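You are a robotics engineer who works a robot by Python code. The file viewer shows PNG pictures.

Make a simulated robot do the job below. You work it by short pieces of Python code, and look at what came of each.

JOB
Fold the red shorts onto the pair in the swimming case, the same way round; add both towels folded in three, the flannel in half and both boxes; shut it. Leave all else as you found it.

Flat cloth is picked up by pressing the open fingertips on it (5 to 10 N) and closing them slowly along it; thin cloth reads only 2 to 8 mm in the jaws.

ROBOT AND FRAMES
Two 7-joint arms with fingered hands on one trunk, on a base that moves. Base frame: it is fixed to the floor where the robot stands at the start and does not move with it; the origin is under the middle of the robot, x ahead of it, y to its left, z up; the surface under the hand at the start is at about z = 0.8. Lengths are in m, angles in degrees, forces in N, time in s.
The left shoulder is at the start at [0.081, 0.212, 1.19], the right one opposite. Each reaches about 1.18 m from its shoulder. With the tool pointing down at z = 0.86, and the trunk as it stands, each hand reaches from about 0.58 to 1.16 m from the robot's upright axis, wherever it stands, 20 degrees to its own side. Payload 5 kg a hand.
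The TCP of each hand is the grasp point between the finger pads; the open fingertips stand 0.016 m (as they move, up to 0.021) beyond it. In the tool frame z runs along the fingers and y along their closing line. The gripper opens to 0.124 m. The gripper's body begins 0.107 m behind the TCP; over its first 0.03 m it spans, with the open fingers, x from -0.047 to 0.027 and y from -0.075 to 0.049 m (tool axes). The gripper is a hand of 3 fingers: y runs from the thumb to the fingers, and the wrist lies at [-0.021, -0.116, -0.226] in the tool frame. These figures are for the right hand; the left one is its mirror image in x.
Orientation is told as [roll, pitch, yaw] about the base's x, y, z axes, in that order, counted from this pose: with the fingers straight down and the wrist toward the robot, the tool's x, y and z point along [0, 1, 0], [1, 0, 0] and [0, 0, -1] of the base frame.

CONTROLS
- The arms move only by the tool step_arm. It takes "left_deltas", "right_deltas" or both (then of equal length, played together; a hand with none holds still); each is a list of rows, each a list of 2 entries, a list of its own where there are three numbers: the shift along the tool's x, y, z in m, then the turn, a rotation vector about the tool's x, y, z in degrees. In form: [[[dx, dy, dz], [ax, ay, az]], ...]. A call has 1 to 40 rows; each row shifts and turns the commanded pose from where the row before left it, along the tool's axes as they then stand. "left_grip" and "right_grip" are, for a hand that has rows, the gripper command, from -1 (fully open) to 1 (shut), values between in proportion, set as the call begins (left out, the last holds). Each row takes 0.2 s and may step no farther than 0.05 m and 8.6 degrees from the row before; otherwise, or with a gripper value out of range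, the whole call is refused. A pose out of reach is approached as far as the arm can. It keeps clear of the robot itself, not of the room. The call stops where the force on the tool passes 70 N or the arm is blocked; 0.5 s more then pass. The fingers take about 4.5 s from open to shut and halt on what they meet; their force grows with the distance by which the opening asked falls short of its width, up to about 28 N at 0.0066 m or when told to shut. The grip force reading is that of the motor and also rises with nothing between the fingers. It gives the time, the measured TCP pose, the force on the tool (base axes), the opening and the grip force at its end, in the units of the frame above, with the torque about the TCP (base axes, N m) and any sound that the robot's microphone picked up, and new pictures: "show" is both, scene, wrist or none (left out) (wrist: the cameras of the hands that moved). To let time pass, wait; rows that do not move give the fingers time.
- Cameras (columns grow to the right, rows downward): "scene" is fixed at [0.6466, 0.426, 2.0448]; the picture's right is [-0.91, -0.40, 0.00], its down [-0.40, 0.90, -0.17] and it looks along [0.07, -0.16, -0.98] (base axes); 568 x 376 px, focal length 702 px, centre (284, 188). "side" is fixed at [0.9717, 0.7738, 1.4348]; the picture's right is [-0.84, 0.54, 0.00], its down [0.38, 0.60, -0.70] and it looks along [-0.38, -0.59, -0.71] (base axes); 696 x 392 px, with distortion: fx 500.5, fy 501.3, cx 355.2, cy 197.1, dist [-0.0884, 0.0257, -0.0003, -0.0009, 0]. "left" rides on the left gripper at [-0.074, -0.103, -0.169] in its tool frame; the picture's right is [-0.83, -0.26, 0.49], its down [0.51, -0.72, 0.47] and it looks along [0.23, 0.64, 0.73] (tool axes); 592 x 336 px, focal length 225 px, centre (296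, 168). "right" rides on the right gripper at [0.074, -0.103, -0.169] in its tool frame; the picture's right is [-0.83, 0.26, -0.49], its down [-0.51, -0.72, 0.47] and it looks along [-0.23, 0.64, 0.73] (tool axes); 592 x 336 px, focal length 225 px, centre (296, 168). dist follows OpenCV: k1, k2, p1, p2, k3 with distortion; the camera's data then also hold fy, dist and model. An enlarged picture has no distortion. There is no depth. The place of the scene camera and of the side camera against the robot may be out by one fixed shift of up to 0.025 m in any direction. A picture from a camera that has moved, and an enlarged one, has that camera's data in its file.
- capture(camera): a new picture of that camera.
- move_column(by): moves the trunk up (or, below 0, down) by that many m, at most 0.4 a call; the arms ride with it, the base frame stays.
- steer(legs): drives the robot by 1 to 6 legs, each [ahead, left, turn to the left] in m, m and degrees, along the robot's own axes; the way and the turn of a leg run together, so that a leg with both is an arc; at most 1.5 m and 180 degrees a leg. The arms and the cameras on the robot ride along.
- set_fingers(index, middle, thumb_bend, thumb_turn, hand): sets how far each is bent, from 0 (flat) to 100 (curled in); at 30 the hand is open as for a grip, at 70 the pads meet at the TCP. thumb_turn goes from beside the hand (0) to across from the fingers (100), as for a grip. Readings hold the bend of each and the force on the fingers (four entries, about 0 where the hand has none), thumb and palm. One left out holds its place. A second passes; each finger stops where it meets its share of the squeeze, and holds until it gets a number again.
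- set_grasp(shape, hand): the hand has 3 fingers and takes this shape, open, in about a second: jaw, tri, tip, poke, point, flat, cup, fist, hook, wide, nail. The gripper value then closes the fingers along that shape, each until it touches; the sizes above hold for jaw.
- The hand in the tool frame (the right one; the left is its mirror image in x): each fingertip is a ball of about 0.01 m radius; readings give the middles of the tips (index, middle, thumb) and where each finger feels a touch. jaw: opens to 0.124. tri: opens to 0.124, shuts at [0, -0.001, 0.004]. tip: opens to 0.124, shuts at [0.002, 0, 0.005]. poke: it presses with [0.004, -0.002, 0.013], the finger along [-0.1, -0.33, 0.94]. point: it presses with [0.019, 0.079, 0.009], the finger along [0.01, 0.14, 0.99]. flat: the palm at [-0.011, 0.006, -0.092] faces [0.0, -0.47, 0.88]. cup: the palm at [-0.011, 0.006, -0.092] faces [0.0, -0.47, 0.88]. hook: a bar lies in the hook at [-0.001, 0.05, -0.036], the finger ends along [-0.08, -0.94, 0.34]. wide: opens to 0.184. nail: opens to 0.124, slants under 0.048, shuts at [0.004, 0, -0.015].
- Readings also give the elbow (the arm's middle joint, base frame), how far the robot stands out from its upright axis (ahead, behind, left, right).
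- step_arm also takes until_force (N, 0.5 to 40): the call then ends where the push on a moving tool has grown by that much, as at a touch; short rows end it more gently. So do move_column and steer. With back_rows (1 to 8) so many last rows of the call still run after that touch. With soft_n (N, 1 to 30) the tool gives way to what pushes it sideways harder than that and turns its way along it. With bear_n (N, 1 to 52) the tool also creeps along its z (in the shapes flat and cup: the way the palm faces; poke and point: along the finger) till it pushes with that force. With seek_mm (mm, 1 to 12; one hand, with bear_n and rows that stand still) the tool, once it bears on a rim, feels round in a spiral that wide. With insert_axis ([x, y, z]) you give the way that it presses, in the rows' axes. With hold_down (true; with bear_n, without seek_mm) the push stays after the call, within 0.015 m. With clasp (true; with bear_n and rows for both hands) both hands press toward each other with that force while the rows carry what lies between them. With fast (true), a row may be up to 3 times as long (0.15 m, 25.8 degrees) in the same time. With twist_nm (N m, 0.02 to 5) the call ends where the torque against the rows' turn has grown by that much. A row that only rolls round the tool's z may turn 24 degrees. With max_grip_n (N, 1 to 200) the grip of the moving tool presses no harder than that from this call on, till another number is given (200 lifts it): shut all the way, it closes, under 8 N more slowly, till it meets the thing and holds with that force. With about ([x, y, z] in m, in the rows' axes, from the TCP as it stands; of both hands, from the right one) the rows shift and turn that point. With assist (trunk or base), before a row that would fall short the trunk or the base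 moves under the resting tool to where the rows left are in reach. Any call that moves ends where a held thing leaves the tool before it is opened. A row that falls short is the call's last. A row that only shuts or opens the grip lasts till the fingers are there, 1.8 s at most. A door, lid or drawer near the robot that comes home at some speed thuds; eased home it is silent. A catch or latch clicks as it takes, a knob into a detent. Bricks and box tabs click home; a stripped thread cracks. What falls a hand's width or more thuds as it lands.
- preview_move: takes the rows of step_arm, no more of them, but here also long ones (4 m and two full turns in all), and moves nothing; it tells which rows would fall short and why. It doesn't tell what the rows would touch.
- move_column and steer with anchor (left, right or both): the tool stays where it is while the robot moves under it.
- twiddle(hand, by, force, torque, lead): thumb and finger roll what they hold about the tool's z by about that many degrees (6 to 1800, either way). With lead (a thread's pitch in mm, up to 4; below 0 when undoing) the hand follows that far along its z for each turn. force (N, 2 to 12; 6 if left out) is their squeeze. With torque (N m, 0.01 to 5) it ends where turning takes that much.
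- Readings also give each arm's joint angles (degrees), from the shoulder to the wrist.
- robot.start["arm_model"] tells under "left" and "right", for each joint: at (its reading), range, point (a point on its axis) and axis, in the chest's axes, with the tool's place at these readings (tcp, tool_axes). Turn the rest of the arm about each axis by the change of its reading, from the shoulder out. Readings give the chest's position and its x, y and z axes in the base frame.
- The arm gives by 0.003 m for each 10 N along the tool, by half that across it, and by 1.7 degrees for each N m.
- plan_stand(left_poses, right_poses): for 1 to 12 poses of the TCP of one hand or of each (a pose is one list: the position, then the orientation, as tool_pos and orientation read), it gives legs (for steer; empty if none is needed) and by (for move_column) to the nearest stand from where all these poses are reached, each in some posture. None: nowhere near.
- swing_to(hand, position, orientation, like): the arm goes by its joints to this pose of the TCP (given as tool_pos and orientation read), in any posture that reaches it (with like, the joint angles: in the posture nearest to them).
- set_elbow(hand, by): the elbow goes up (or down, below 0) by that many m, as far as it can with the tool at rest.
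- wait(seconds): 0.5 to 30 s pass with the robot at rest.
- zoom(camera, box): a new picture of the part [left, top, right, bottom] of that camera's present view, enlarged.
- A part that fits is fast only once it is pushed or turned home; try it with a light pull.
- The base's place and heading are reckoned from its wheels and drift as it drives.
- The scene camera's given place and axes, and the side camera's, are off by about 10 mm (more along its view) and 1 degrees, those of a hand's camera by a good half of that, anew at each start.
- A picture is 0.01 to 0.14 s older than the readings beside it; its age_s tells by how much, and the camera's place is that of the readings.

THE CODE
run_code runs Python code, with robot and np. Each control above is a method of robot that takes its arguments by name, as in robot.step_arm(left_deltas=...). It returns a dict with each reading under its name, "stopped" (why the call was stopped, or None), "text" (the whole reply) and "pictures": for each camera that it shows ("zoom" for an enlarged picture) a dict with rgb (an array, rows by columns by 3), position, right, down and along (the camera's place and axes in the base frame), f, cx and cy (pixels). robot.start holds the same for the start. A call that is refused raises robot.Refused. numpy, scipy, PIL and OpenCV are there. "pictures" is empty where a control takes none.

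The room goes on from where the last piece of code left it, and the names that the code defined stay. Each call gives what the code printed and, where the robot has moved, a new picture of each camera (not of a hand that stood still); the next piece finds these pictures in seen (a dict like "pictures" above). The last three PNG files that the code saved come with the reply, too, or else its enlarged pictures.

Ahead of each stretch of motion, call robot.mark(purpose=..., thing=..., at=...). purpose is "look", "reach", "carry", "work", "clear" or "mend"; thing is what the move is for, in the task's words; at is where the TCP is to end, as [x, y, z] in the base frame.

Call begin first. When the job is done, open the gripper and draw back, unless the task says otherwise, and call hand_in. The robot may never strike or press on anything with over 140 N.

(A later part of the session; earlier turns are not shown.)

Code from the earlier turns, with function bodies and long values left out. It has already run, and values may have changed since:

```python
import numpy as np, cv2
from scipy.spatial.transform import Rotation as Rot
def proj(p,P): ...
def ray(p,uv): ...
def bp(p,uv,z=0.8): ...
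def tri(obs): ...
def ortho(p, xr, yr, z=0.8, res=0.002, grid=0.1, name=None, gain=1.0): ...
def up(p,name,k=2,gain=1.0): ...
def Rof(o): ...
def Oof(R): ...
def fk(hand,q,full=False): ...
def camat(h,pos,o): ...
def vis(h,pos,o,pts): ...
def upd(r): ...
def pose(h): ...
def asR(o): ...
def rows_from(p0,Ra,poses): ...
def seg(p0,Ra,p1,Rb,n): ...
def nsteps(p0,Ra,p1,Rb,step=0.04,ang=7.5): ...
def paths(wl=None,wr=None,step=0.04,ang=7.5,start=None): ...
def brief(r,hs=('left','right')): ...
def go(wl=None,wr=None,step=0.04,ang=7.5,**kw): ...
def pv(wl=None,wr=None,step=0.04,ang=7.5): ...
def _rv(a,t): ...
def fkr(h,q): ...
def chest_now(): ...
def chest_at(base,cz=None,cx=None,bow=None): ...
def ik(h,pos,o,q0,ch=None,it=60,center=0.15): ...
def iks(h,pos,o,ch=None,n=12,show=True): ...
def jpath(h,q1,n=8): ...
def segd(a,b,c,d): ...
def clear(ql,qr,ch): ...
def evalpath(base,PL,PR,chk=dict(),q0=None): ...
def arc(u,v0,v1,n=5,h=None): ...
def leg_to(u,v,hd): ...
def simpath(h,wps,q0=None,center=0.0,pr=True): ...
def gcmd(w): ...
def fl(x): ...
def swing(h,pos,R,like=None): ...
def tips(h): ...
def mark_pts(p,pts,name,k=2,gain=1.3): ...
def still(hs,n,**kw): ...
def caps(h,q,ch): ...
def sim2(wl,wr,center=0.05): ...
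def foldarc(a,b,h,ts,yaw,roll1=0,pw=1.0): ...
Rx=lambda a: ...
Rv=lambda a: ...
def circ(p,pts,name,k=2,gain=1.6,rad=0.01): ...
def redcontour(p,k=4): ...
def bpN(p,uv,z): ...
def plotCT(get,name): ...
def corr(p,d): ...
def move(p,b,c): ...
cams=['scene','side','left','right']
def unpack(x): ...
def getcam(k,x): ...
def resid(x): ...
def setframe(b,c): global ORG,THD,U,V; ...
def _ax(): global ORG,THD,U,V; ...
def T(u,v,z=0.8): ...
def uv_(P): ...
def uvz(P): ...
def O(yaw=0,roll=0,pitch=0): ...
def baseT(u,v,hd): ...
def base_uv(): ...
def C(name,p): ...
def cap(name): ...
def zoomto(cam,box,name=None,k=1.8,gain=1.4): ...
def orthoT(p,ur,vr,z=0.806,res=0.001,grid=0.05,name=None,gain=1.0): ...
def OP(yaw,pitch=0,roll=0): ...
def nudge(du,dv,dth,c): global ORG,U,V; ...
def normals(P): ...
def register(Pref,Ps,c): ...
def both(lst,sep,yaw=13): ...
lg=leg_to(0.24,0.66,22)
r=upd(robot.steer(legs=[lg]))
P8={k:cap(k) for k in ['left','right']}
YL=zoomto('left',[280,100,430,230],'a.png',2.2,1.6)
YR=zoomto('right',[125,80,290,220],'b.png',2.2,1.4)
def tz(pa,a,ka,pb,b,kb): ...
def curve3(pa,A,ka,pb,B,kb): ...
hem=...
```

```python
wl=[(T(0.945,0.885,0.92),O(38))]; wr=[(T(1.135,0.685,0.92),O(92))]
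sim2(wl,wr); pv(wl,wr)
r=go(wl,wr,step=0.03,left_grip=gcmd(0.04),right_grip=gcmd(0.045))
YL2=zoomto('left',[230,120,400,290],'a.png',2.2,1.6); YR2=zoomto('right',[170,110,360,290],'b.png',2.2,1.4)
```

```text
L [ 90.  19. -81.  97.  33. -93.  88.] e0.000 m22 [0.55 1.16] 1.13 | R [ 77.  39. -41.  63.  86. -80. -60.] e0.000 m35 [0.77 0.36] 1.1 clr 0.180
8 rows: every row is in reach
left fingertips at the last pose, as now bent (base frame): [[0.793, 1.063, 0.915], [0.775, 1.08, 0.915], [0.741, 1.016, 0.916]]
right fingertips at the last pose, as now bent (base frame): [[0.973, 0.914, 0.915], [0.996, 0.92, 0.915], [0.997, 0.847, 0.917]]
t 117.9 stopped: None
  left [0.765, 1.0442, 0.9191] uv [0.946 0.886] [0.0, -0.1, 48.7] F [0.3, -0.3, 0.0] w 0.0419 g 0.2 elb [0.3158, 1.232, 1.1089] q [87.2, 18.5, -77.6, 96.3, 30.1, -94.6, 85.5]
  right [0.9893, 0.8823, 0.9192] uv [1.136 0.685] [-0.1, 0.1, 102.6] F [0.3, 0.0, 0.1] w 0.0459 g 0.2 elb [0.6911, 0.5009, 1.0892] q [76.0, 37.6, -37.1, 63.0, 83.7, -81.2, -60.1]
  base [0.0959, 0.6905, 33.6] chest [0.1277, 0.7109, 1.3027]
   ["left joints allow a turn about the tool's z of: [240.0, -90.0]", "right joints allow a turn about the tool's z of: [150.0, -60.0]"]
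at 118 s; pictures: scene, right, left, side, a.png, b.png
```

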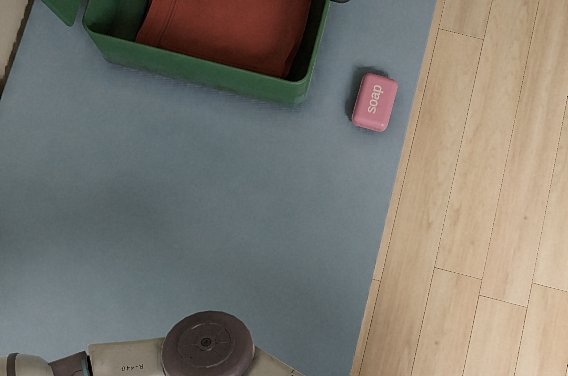

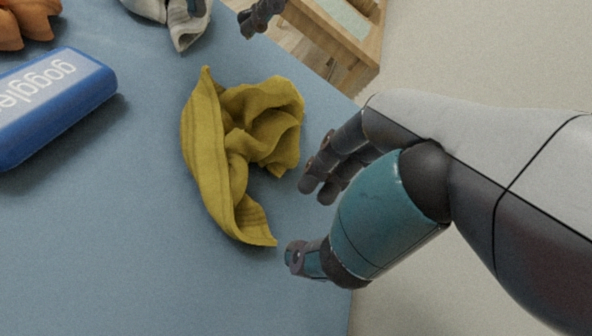

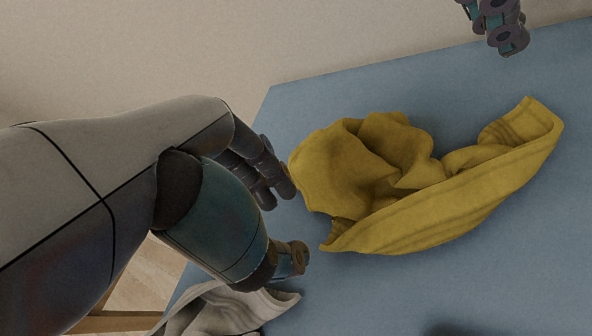

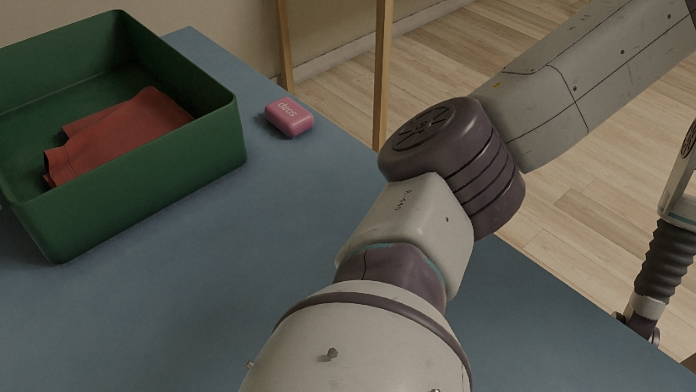

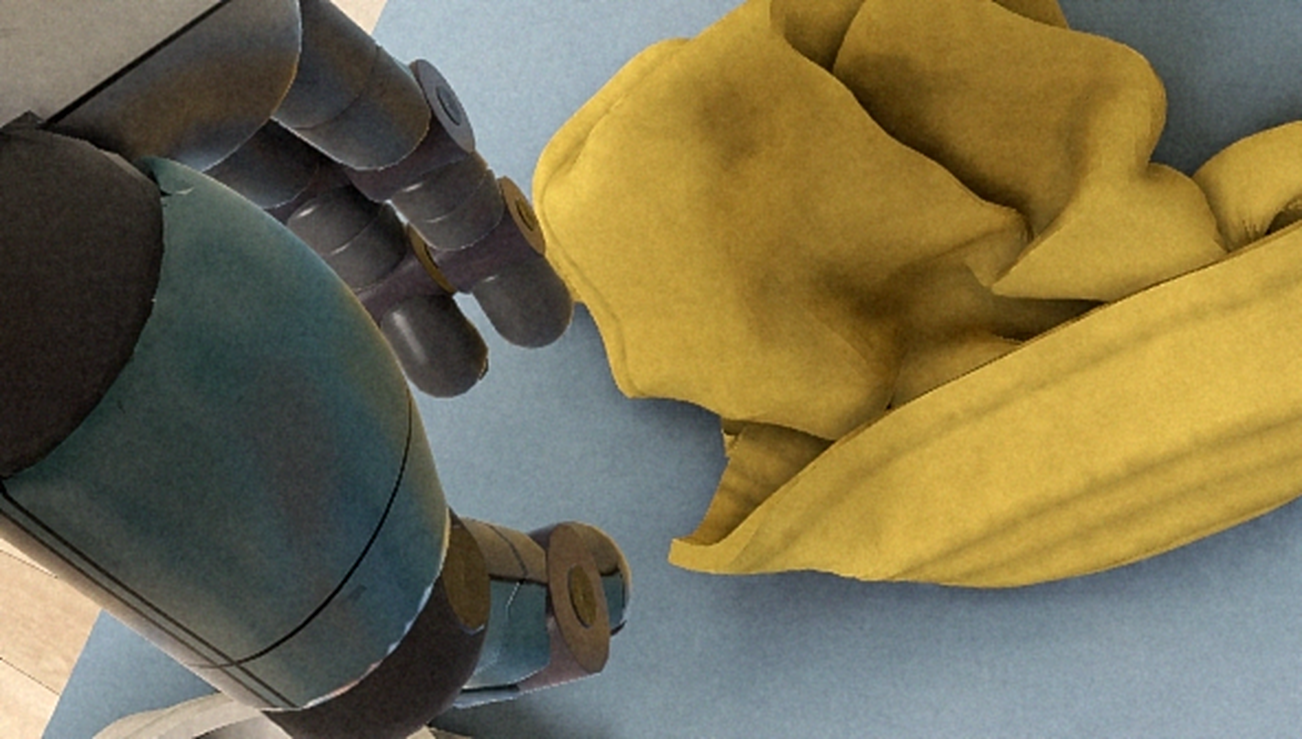

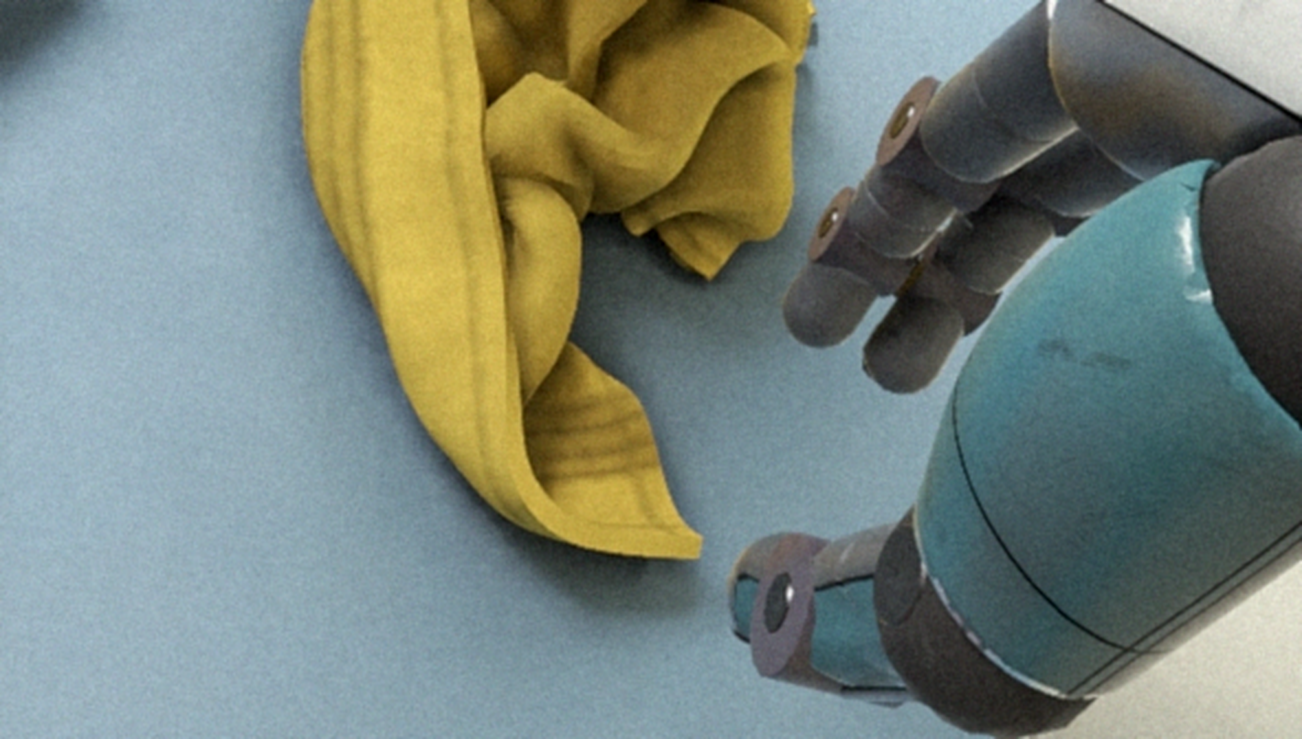

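```python
P9={k:cap(k) for k in ['left','right']}
print('A RR',tz(YR,(1017,563),2.2,YR2,(700,546),2.2),' LL',tz(YL,(880,63),2.2,P9['left'],(527,96.5),1),' RL',tz(YR2,(700,546),2.2,P9['left'],(527,96.5),1),tz(YR2,(700,546),2.2,YL,(880,63),2.2))
print('B LL',tz(YL,(565,676),2.2,YL2,(671,552),2.2),' RR',tz(YR,(286,298),2.2,P9['right'],(205,66),1),' LR',tz(YL2,(671,552),2.2,P9['right'],(205,66),1),tz(YL2,(671,552),2.2,YR,(286,298),2.2))
hemA=curve3(YR2,[(700,546),(650,545),(600,538),(560,522),(530,490),(515,430),(500,250),(478,100)],2.2,YL,[(878,63),(930,85),(968,103),(962,140),(905,200),(810,320),(720,435)],2.2)
hemB=curve3(YL2,[(671,552),(720,552),(760,515),(840,440),(900,405),(1020,345),(1220,260)],2.2,YR,[(870,585),(720,500),(560,412),(440,360),(330,332),(300,318),(286,298)],2.2)
```

```text
A RR (array([1.149, 0.689, 0.833]), [0.0003, 0.0003])  LL (array([1.152, 0.705, 0.82 ]), [0.0004, 0.0004])  RL (array([1.159, 0.701, 0.808]), [0.0025, 0.0025]) (array([1.159, 0.701, 0.809]), [0.003, 0.003])
B LL (array([0.939, 0.889, 0.843]), [0.0004, 0.0004])  RR (array([0.943, 0.874, 0.847]), [0.0027, 0.0027])  LR (array([0.937, 0.891, 0.833]), [0.0032, 0.0032]) (array([0.944, 0.89 , 0.832]), [0.0052, 0.0052])
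(700, 546) [1.158 0.699 0.807] [0.0001, 0.0001]
(650, 545) [1.142 0.691 0.808] [0.0, 0.0]
(600, 538) [1.125 0.685 0.811] [0.0, 0.0]
(560, 522) [1.115 0.689 0.8  ] [0.0012, 0.0012]
(530, 490) [1.102 0.69  0.814] [0.0037, 0.0037]
(515, 430) [1.087 0.695 0.834] [0.0028, 0.0028]
(500, 250) [1.055 0.723 0.862] [0.0, 0.0]
(478, 100) [1.027 0.761 0.866] [0.0, 0.0]
(671, 552) [0.944 0.89  0.832] [0.0052, 0.0052]
(720, 552) [0.94  0.864 0.866] [0.0009, 0.0009]
(760, 515) [0.955 0.872 0.83 ] [0.0, 0.0]
(840, 440) [0.98  0.857 0.826] [0.0001, 0.0001]
(900, 405) [0.992 0.842 0.829] [0.0001, 0.0001]
(1020, 345) [1.008 0.813 0.841] [0.0, 0.0]
(1220, 260) [1.034 0.773 0.842] [0.0002, 0.0002]
at 118 s; pictures: none, as the robot has not moved
```

```python
print([uvz(bp(YR2,np.array(p)/2.2,z)) for p,z in [((700,546),0.833),((650,545),0.834),((600,538),0.836),((560,522),0.84)]])
print([uvz(bp(YL2,np.array(p)/2.2,z)) for p,z in [((671,552),0.843),((720,552),0.844),((760,515),0.845),((840,440),0.85)]])
robot.mark(purpose='reach',thing='towel (yellow)',at=fl(T(0.951,0.875,0.828)))
r=go([(T(0.950,0.875,0.87),O(38)),(T(0.951,0.875,0.828),O(38))],[(T(1.128,0.686,0.87),O(100)),(T(1.128,0.686,0.826),O(102))],step=[0.025,0.012])
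YL3=zoomto('left',[230,150,380,290],'a.png',2,1.6); YR3=zoomto('right',[210,150,360,290],'b.png',2,1.4)
```

```text
[array([1.149, 0.688, 0.833]), array([1.134, 0.681, 0.834]), array([1.12 , 0.676, 0.836]), array([1.107, 0.673, 0.84 ])]
[array([0.939, 0.888, 0.843]), array([0.942, 0.875, 0.844]), array([0.953, 0.866, 0.845]), array([0.974, 0.848, 0.85 ])]
t 120.5 stopped: None
  left [0.7715, 1.0329, 0.8285] uv [0.95  0.874] [0.0, -0.2, 48.7] F [0.1, 0.1, 0.6] w 0.0403 g 0.1 elb [0.3141, 1.2102, 1.071] q [82.7, 16.5, -81.5, 90.7, 25.1, -88.3, 87.9]
  right [0.9801, 0.8816, 0.8277] uv [1.127 0.686] [0.1, -0.2, 112.8] F [0.1, -0.1, 0.2] w 0.0459 g 0.0 elb [0.6812, 0.531, 1.065] q [74.1, 33.3, -38.0, 53.0, 84.9, -82.0, -76.7]
  base [0.0959, 0.6905, 33.6] chest [0.1276, 0.7109, 1.302]
   ["left joints allow a turn about the tool's z of: [230.0, -100.0]", "right joints allow a turn about the tool's z of: [140.0, -40.0]"]
at 121 s; pictures: scene, right, left, side, a.png, b.png
```

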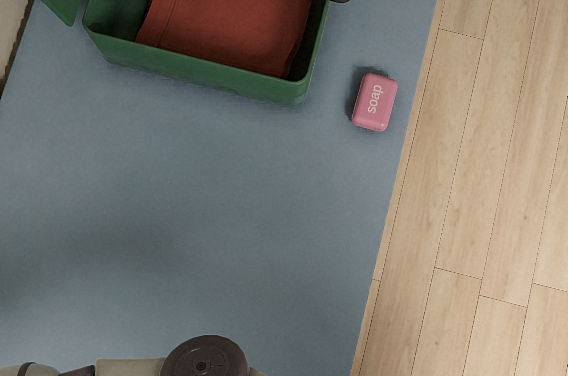

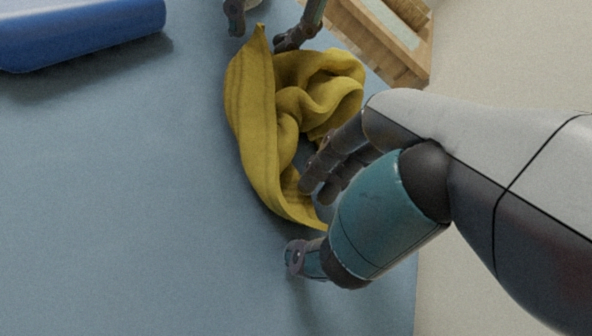

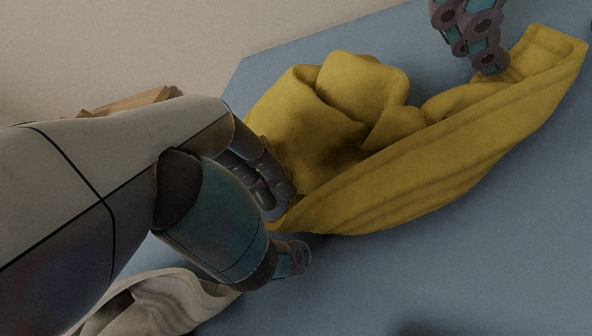

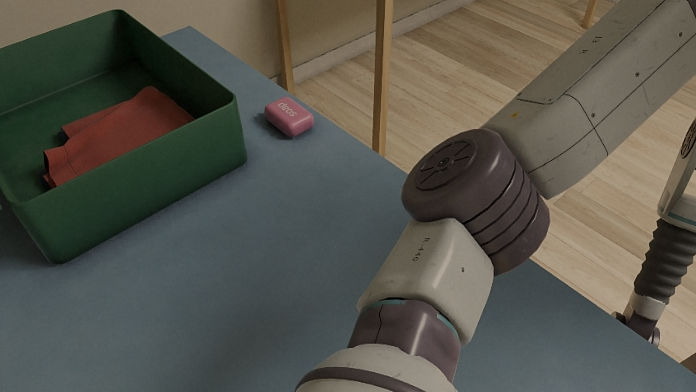

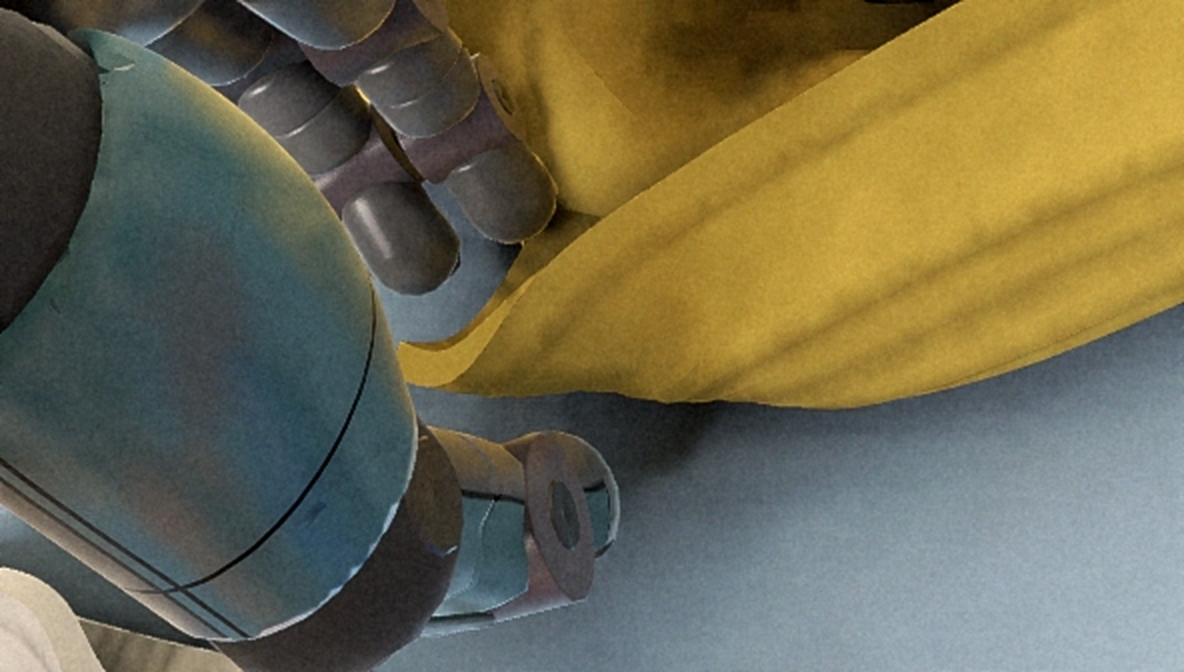

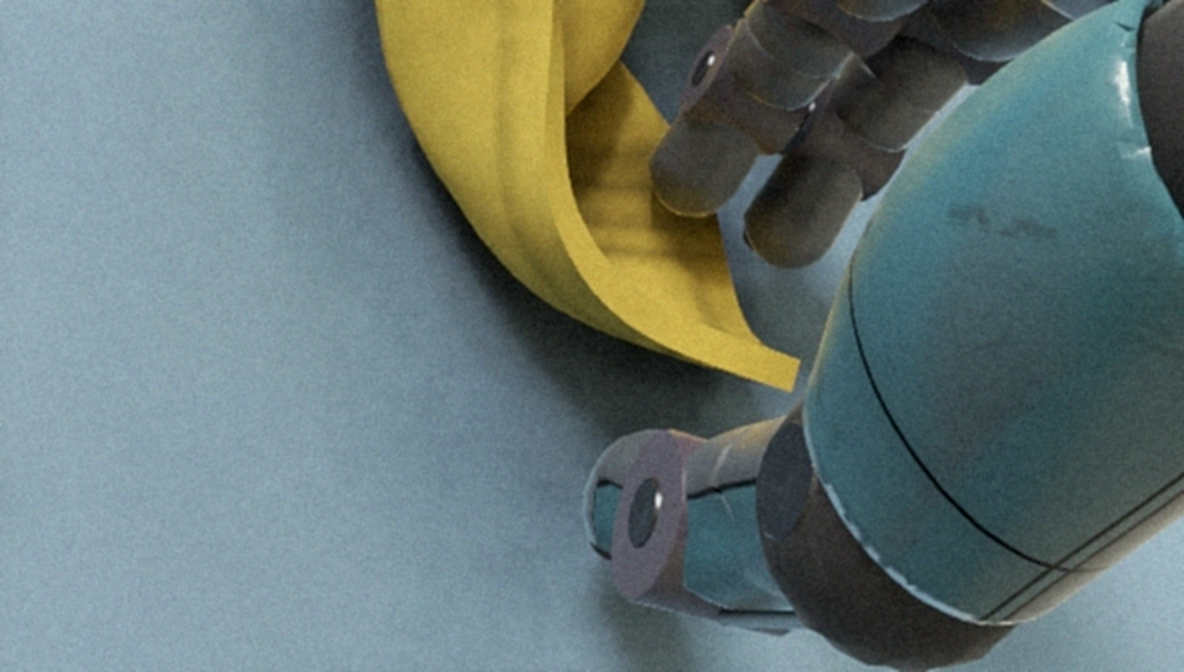

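```python
robot.mark(purpose='work',thing='towel (yellow)',at=fl(T(0.954,0.872,0.828)))
r=go([(T(0.954,0.872,0.828),None)],[(T(1.126,0.687,0.8235),None)],step=0.0006,left_grip=1,right_grip=1)
if max(r['left_width'],r['right_width'])>0.012: r=still(['left','right'],4)
print(r['left_fingertips'],r['right_fingertips'])
YL3=zoomto('left',[230,150,380,290],'a.png',2,1.6); YR3=zoomto('right',[210,150,360,290],'b.png',2,1.4)
```

```text
t 124.7 stopped: None
  left [0.7759, 1.0313, 0.8276] uv [0.954 0.872] [0.1, -0.1, 48.7] F [-0.3, -0.1, 0.1] w 0.0 g 27.7 elb [0.317, 1.2072, 1.071] q [82.7, 15.9, -81.4, 89.9, 25.1, -88.1, 87.7]
  right [0.9799, 0.8815, 0.8241] uv [1.127 0.686] [0.1, -0.2, 112.8] F [0.2, 0.1, 1.6] w 0.0 g 27.6 elb [0.681, 0.5319, 1.0642] q [74.0, 33.1, -38.0, 52.7, 84.8, -81.9, -77.0]
  base [0.0959, 0.6905, 33.6] chest [0.1277, 0.711, 1.302]
   ["left joints allow a turn about the tool's z of: [230.0, -100.0]", "right joints allow a turn about the tool's z of: [140.0, -40.0]"]
[[-0.0079, 0.0047, 0.0051], [0.0145, -0.0019, 0.003], [-0.0004, -0.0138, 0.0044]] [[0.0095, 0.0031, 0.0051], [-0.015, -0.0005, 0.0033], [0.0, -0.0115, 0.0046]]
at 125 s; pictures: scene, right, left, side, a.png, b.png
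```

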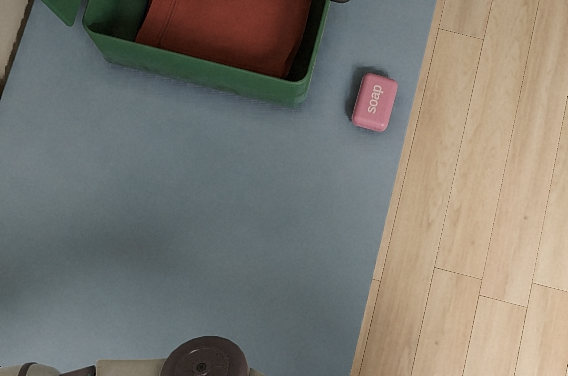

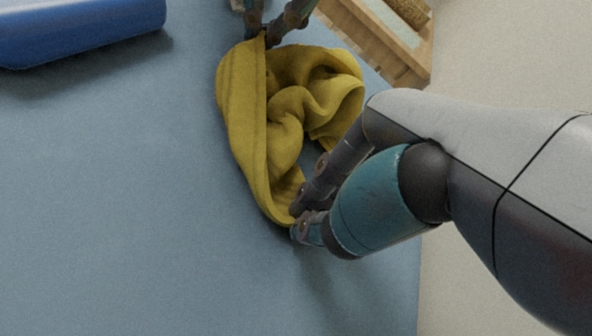

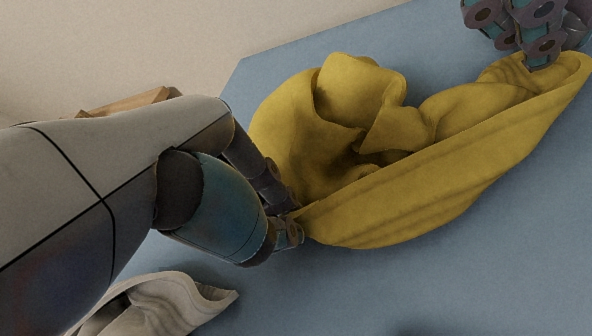

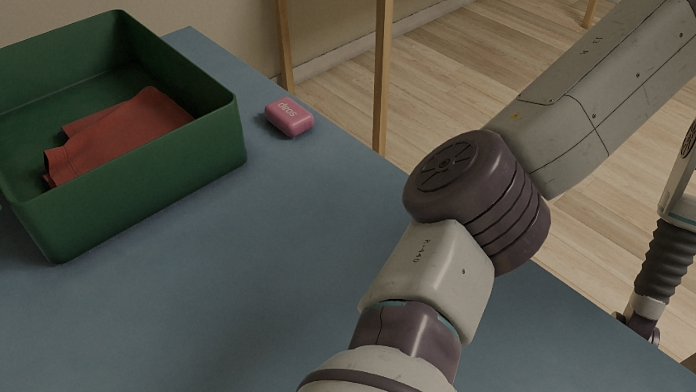

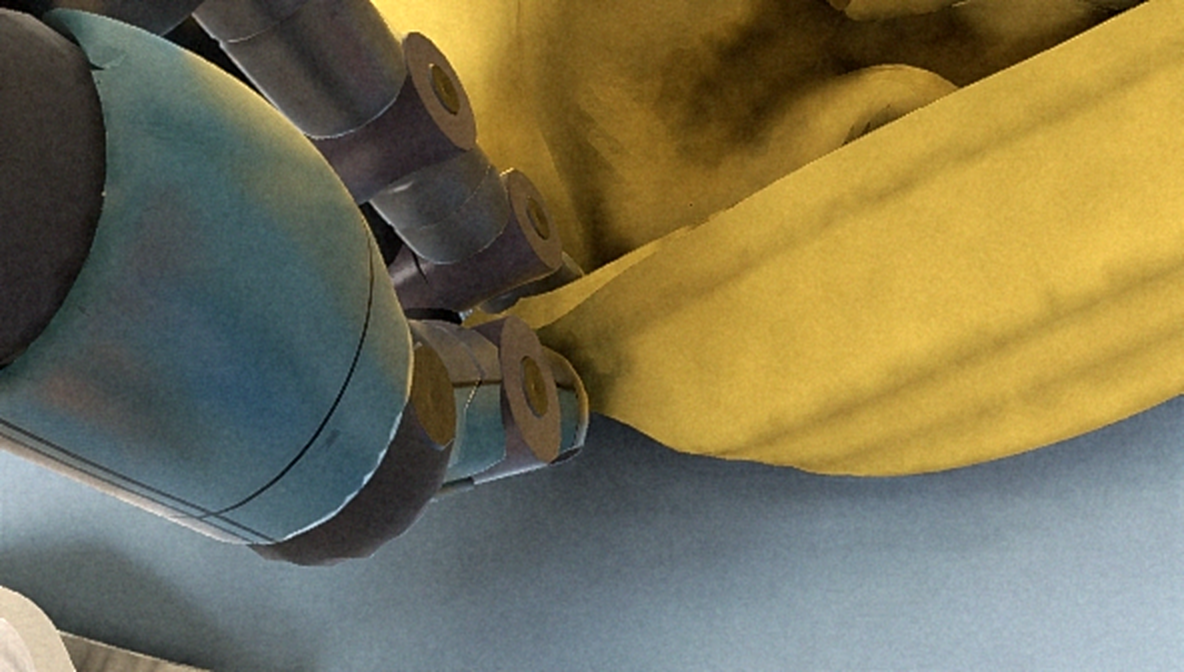

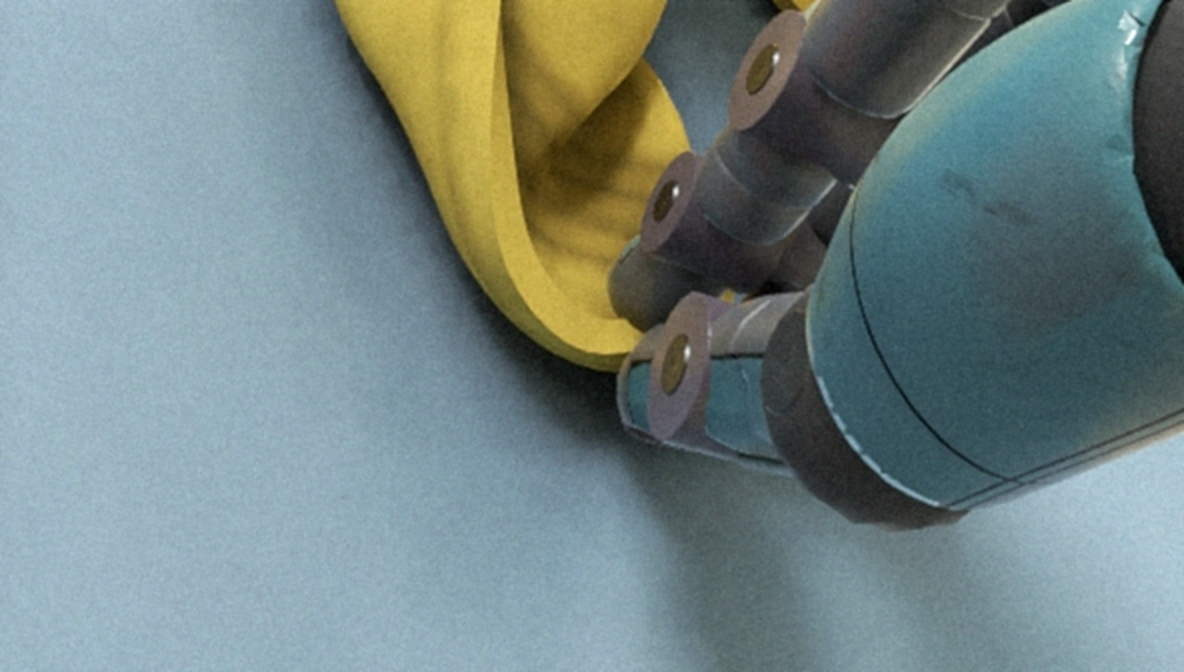

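```python
def pair(u,v,z,hd,sep,yl=0,yr=0,pitch=0,dz=0):
    a=np.radians(hd); n=np.array([-np.sin(a),np.cos(a)])*sep/2; Rh=Rot.from_euler('z',hd,degrees=True).as_matrix()
    return (T(u+n[0],v+n[1],z+dz),Rh@OP(yl,pitch)),(T(u-n[0],v-n[1],z-dz),Rh@OP(yr,pitch))
def pairs(lst):
    a=[pair(*x) for x in lst]; return [x[0] for x in a],[x[1] for x in a]
robot.mark(purpose='carry',thing='towel (yellow)',at=fl(T(0.95,-0.11,0.88)))
wl,wr=pairs([(1.04,0.785,0.88,42,0.256,-4,42),(1.04,0.80,1.02,36,0.262,-4,12)])
sim2(wl,wr)
r=go(wl,wr,step=0.02,ang=5)
```

```text
L [ 86.  17. -80.  93.  28. -91.  87.] e0.000 m24 [0.54 1.14] 1.1 | R [ 71.  39. -37.  67.  81. -74. -52.] e0.000 m41 [0.75 0.35] 1.07 clr 0.154
L [ 96.  21. -76.  97.  39. -94.  78.] e0.000 m21 [0.55 1.18] 1.18 | R [ 74.  46. -38.  89.  62. -74.   1.] e0.000 m41 [0.75 0.3 ] 1.11 clr 0.094
t 128.0 stopped: None
  left [0.7776, 1.0674, 1.0201] uv [0.963 0.907] [0.0, 0.2, 43.3] F [0.2, -0.3, -0.3] w 0.0 g 27.9 elb [0.3209, 1.253, 1.1648] q [94.0, 20.3, -73.4, 97.1, 37.8, -95.1, 77.1]
  right [0.9677, 0.888, 1.0193] uv [1.116 0.695] [0.0, -0.1, 59.1] F [0.3, 0.0, 0.1] w 0.0 g 28.1 elb [0.6841, 0.436, 1.1001] q [73.4, 45.2, -36.2, 88.8, 61.6, -74.3, -0.1]
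  base [0.0959, 0.6905, 33.6] chest [0.1275, 0.711, 1.3023]
   ["left joints allow a turn about the tool's z of: [230.0, -110.0]", "right joints allow a turn about the tool's z of: [180.0, -160.0]"]
at 128 s; pictures: scene, right, left, side
```

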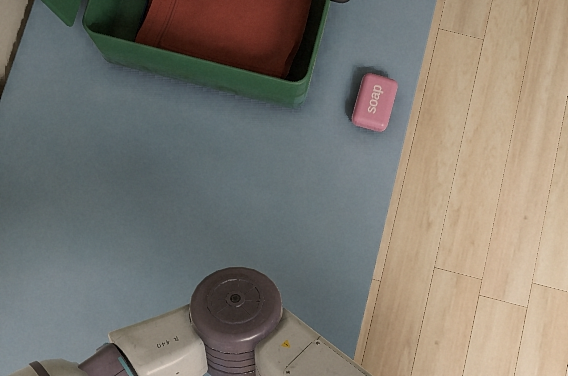

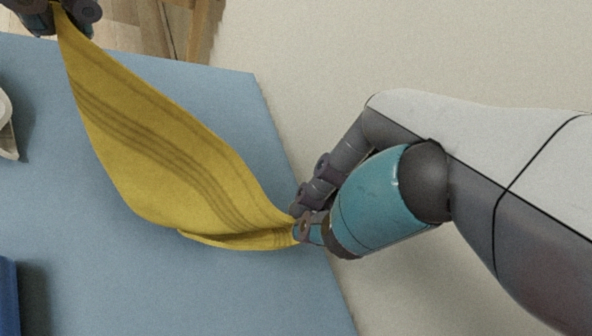

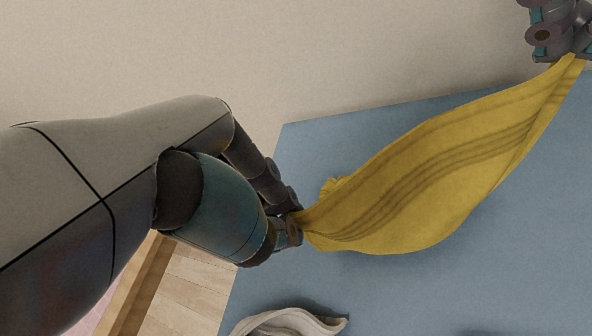

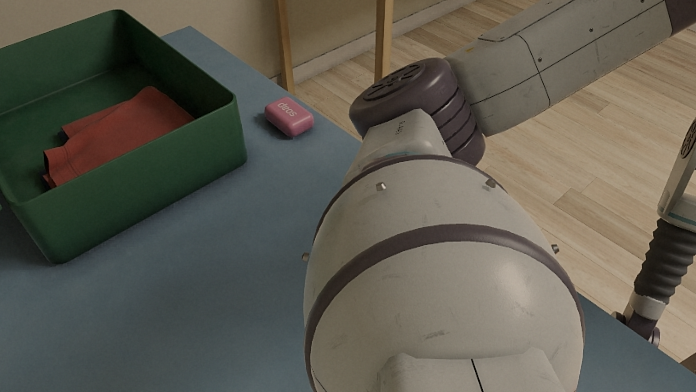

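```python
wl,wr=pairs([(1.04,0.80,1.2,28,0.268,-6,8),(1.02,0.79,1.40,22,0.272,-6,6)])
sim2(wl,wr); pv(wl,wr)
r=go(wl,wr,step=0.03,ang=5)
```

```text
L [109.  21. -70.  94.  54. -94.  64.] e0.000 m21 [0.56 1.19] 1.29 | R [ 89.  47. -38.  93.  61. -89.  17.] e0.000 m26 [0.79 0.31] 1.19 clr 0.096
L [126.  19. -69.  83.  69. -96.  53.] e0.000 m19 [0.56 1.17] 1.42 | R [ 112.   46.  -46.   88.   67. -102.   25.] e0.000 m13 [0.8  0.32] 1.32 clr 0.096
11 rows: every row is in reach
left fingertips at the last pose, as now bent (base frame): [[0.788, 1.073, 1.395], [0.773, 1.09, 1.397], [0.769, 1.073, 1.396]]
right fingertips at the last pose, as now bent (base frame): [[0.925, 0.859, 1.395], [0.938, 0.839, 1.397], [0.921, 0.843, 1.396]]
t 133.3 stopped: None
  left [0.7806, 1.0781, 1.4001] uv [0.968 0.917] [-0.3, 0.0, 26.4] F [-0.3, -0.2, -0.7] w 0.0 g 28.4 elb [0.3539, 1.2382, 1.377] q [119.4, 16.1, -58.6, 83.3, 61.1, -102.7, 49.8]
  right [0.9286, 0.851, 1.3996] uv [1.071 0.666] [-0.3, 0.2, 38.6] F [-0.1, 0.1, -0.4] w 0.0 g 27.6 elb [0.736, 0.4819, 1.303] q [108.6, 43.8, -40.3, 88.1, 63.2, -105.1, 24.0]
  base [0.096, 0.6905, 33.6] chest [0.1279, 0.7112, 1.3025]
   ["left joints allow a turn about the tool's z of: [120.0, -100.0]", "right joints allow a turn about the tool's z of: [120.0, -100.0]"]
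at 133 s; pictures: scene, right, left, side
```

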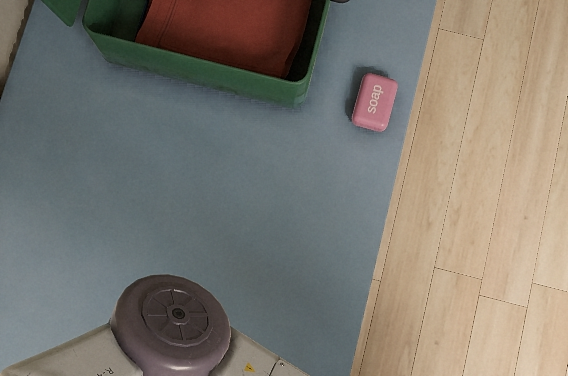

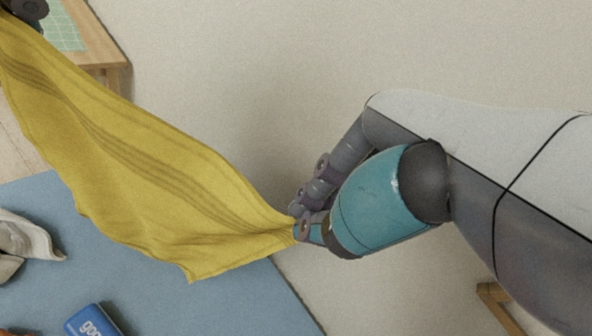

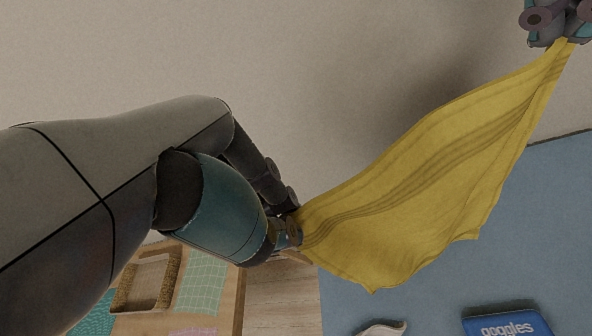

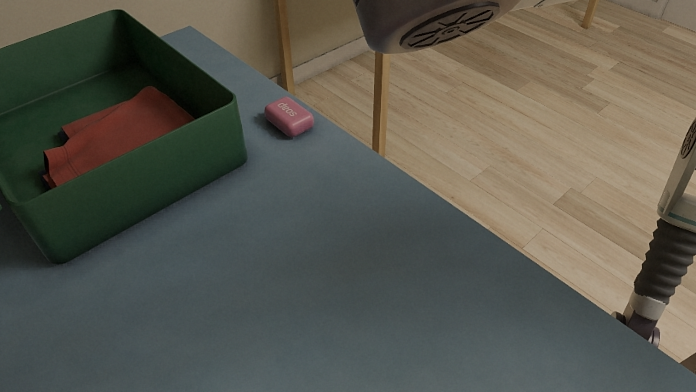

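```python
HL=zoomto('left',[290,30,592,320],'a.png',2,1.6); HR=zoomto('right',[0,0,310,300],'b.png',2,1.4)
```

```text
at 136 s; pictures: a.png, b.png
```

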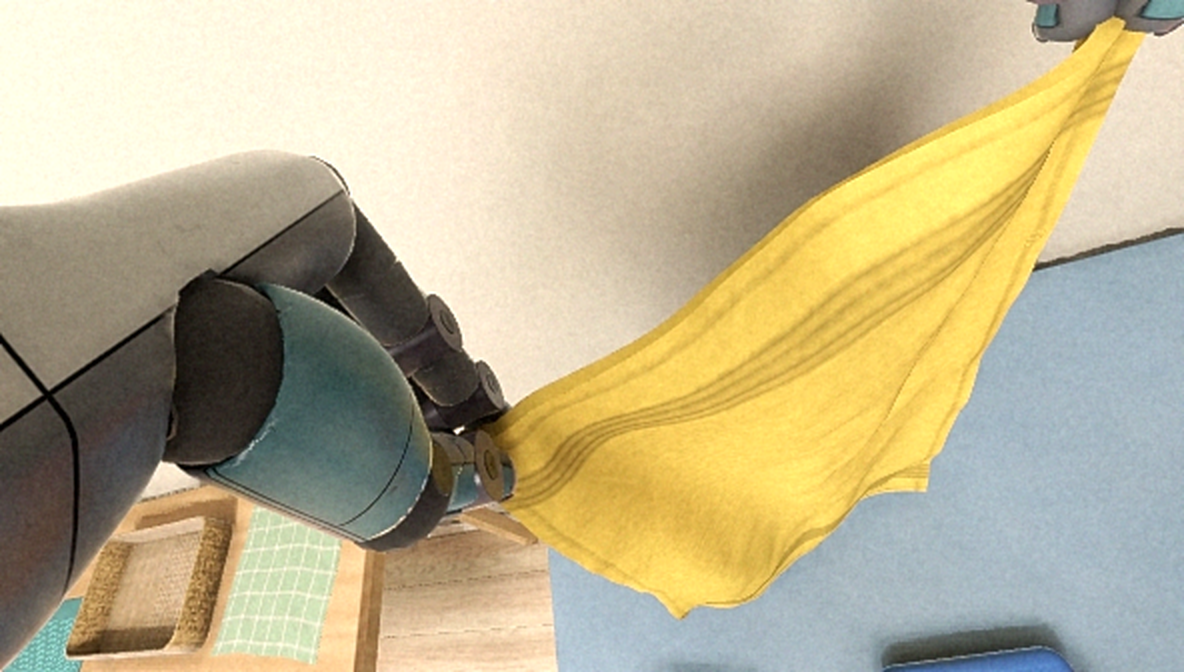

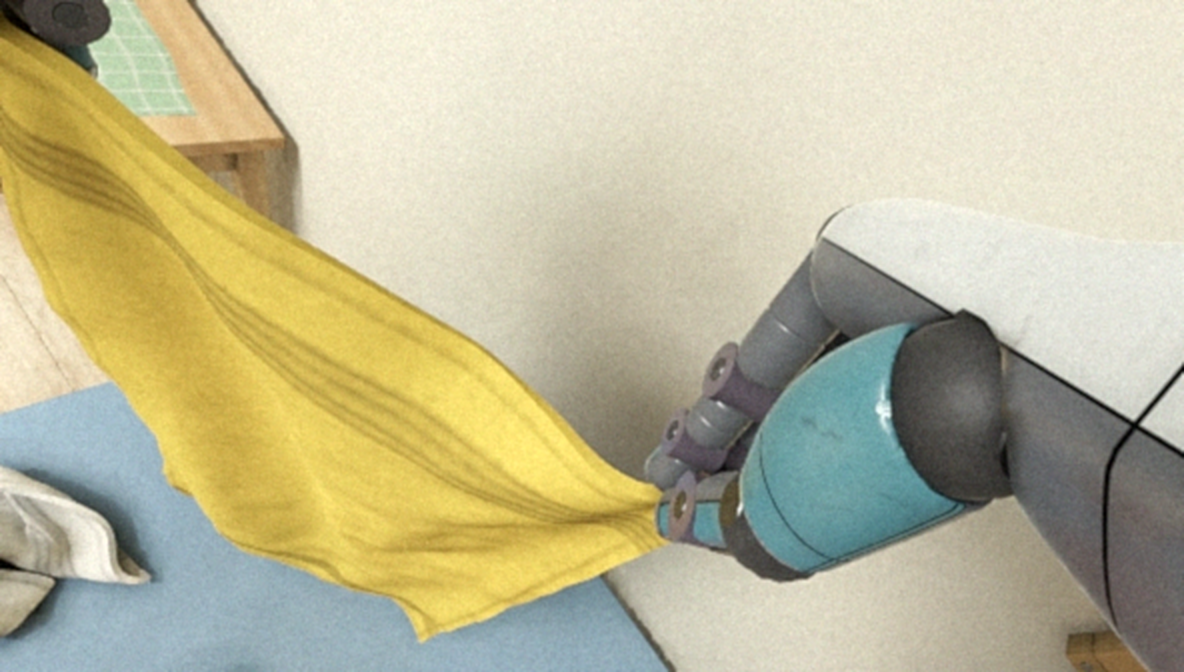

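```python
print('BL',tz(HL,(682,618),2,HR,(168,482),2),'BR',tz(HL,(927,490),2,HR,(422,641),2))
def curve3(pa,A,ka,pb,B,kb,zr=(0.79,1.6)):
    B=np.array(B,float); t=np.linspace(0,len(B)-1,300); Bi=np.c_[np.interp(t,range(len(B)),B[:,0]),np.interp(t,range(len(B)),B[:,1])]; out=[]
    for a in A:
        c=[tri([(pa,np.array(a)/ka),(pb,b/kb)]) for b in Bi]; c=[x for x in c if zr[0]<x[0][2]<zr[1]]
        if c: P,e=min(c,key=lambda x:x[1][0]); out.append(uvz(P)); print(a,uvz(P),e)
    return np.array(out)
print(uvz(pose('left')[0]),uvz(pose('right')[0]))
print(tz(HL,(812,200),2,HR,(205,170),2),tz(HL,(812,200),2,HR,(480,345),2))
```

```text
BL (array([0.938, 0.957, 0.905]), [0.0013, 0.0013]) BR (array([1.054, 0.674, 0.787]), [0.001, 0.001])
[0.968 0.917 1.4  ] [1.071 0.666 1.4  ]
(array([0.978, 0.794, 1.46 ]), [0.0013, 0.0013]) (array([1.057, 0.772, 1.363]), [0.0005, 0.0005])
at 136 s; pictures: none, as the robot has not moved
```

```python
r=upd(robot.move_column(by=0.07)); brief(r); print(r['chest axes'],r['trunk travel left (down, up)'])
wl,wr=pairs([(0.99,0.80,1.55,22.8,0.28,-6,6,-18)])
sim2(wl,wr); pv(wl,wr)
r=go(wl,wr,step=0.02,ang=5)
```

```text
t 137.8 stopped: None
  left [0.7833, 1.0793, 1.4674] uv [0.971 0.917] [-0.1, 0.2, 26.4] F [0.1, -0.4, -0.4] w 0.0 g 27.9 elb [0.3689, 1.1668, 1.39] q [98.5, 7.2, -43.0, 75.9, 43.3, -108.4, 37.8]
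  right [0.9317, 0.852, 1.468] uv [1.074 0.666] [-0.3, 0.0, 38.8] F [0.5, -0.6, 0.2] w 0.0 g 27.8 elb [0.703, 0.5241, 1.3518] q [92.3, 35.3, -30.3, 81.0, 51.5, -108.0, 16.0]
  base [0.0959, 0.6905, 33.6] chest [0.0932, 0.6878, 1.3735]
[[0.8226, 0.5445, -0.1637], [-0.5519, 0.8339, 0.0003], [0.1367, 0.0901, 0.9865]] [-0.554, 0.01]
L [ 103.   15.  -48.   90.   41. -103.   44.] e0.000 m12 [0.55 1.14] 1.43 | R [ 94.  41. -31.  93.  52. -98.  21.] e0.000 m17 [0.78 0.34] 1.37 clr 0.104
3 rows: every row is in reach
left fingertips at the last pose, as now bent (base frame): [[0.753, 1.079, 1.549], [0.737, 1.095, 1.549], [0.734, 1.078, 1.545]]
right fingertips at the last pose, as now bent (base frame): [[0.897, 0.859, 1.548], [0.91, 0.839, 1.549], [0.893, 0.843, 1.545]]
t 140.4 stopped: None
  left [0.7432, 1.0822, 1.5532] uv [0.932 0.928] [1.6, -17.9, 27.3] F [0.2, 0.3, -0.8] w 0.0 g 27.6 elb [0.321, 1.215, 1.4331] q [103.8, 15.6, -48.8, 89.8, 42.3, -102.5, 44.7]
  right [0.8987, 0.8492, 1.5534] uv [1.041 0.67 ] [-1.9, -17.7, 39.7] F [0.2, 0.1, -0.4] w 0.0 g 27.8 elb [0.702, 0.488, 1.3649] q [93.5, 39.5, -29.5, 92.9, 51.0, -99.6, 20.6]
  base [0.0959, 0.6905, 33.6] chest [0.0905, 0.6862, 1.374]
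   ["left joints allow a turn about the tool's z of: [130.0, -120.0]", "right joints allow a turn about the tool's z of: [150.0, -120.0]"]
at 140 s; pictures: scene, right, left, side
```

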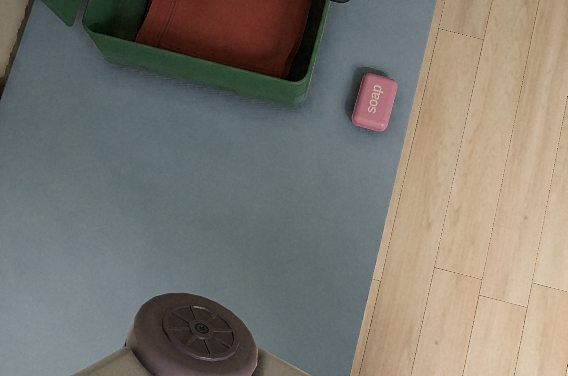

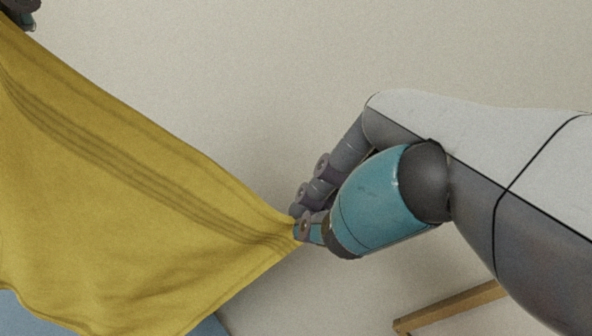

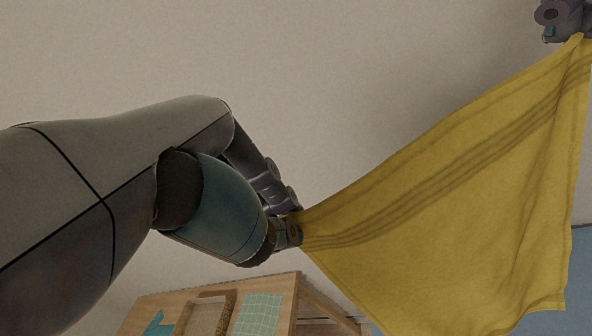

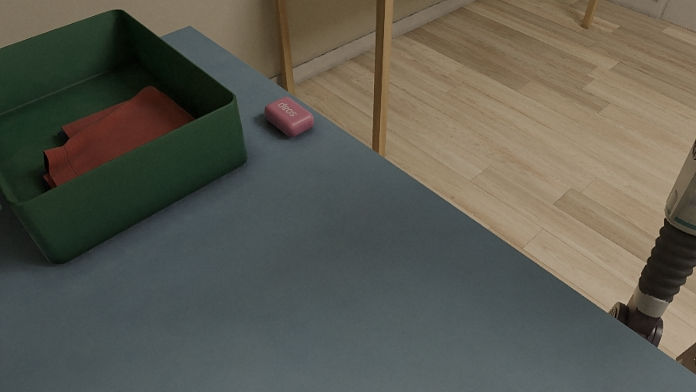

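```python
lg=leg_to(0.17,-0.06,0); print(lg)
r=upd(robot.steer(legs=[lg])); brief(r); print(base_uv())
```

```text
[-0.19592385875493462, -0.7042518471639345, -22.798691468354566]
t 149.5 stopped: None
  left [0.9235, 0.1081, 1.5539] uv [ 0.926 -0.063] [1.6, -18.0, 4.8] F [0.3, -0.2, -1.0] w 0.0 g 28.3 elb [0.5852, 0.393, 1.4329] q [103.8, 15.6, -48.8, 89.8, 42.3, -102.5, 44.7]
  right [0.9768, -0.1669, 1.5538] uv [ 0.927 -0.343] [-1.8, -17.8, 17.2] F [0.0, -0.1, -0.3] w 0.0 g 28.4 elb [0.6578, -0.4251, 1.364] q [93.4, 39.6, -29.4, 93.1, 51.0, -99.6, 20.7]
  base [0.1765, -0.004, 10.5] chest [0.169, -0.0069, 1.3739]
[ 0.172 -0.033 -0.301]
at 150 s; pictures: scene, right, left, side
```

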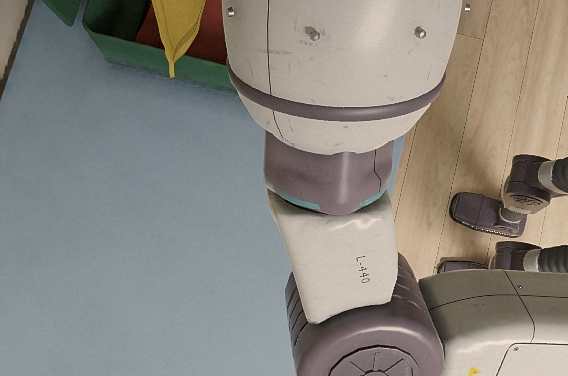

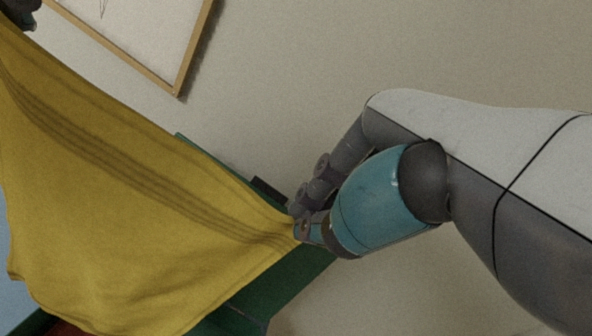

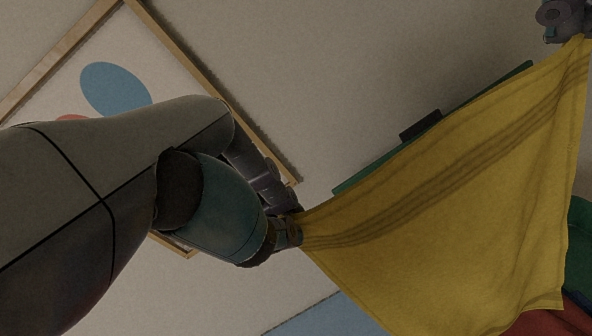

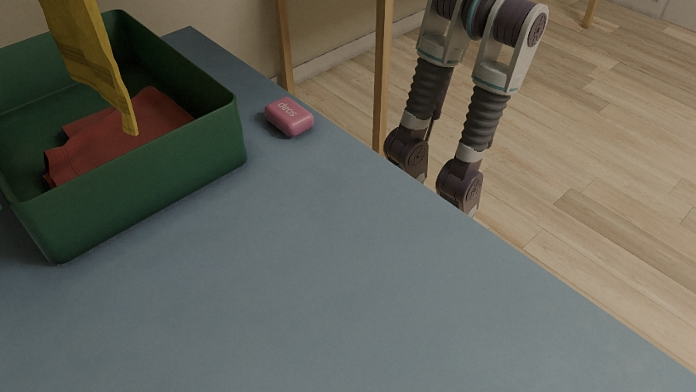

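```python
za=zoomto('side',[20,0,220,160],'a.png',1.6,1.9); zb=zoomto('scene',[110,0,260,110],'b.png',1.8,1.4); zc=zoomto('scene',[420,150,568,290],'c.png',1.6,1.3)
P10={k:cap(k) for k in cams}
print(tz(P10['scene'],(171.5,76),1,P10['side'],(133,135),1))
```

```text
(array([ 0.962, -0.015,  1.008]), [0.0018, 0.0018])
at 151 s; pictures: a.png, b.png, c.png
```

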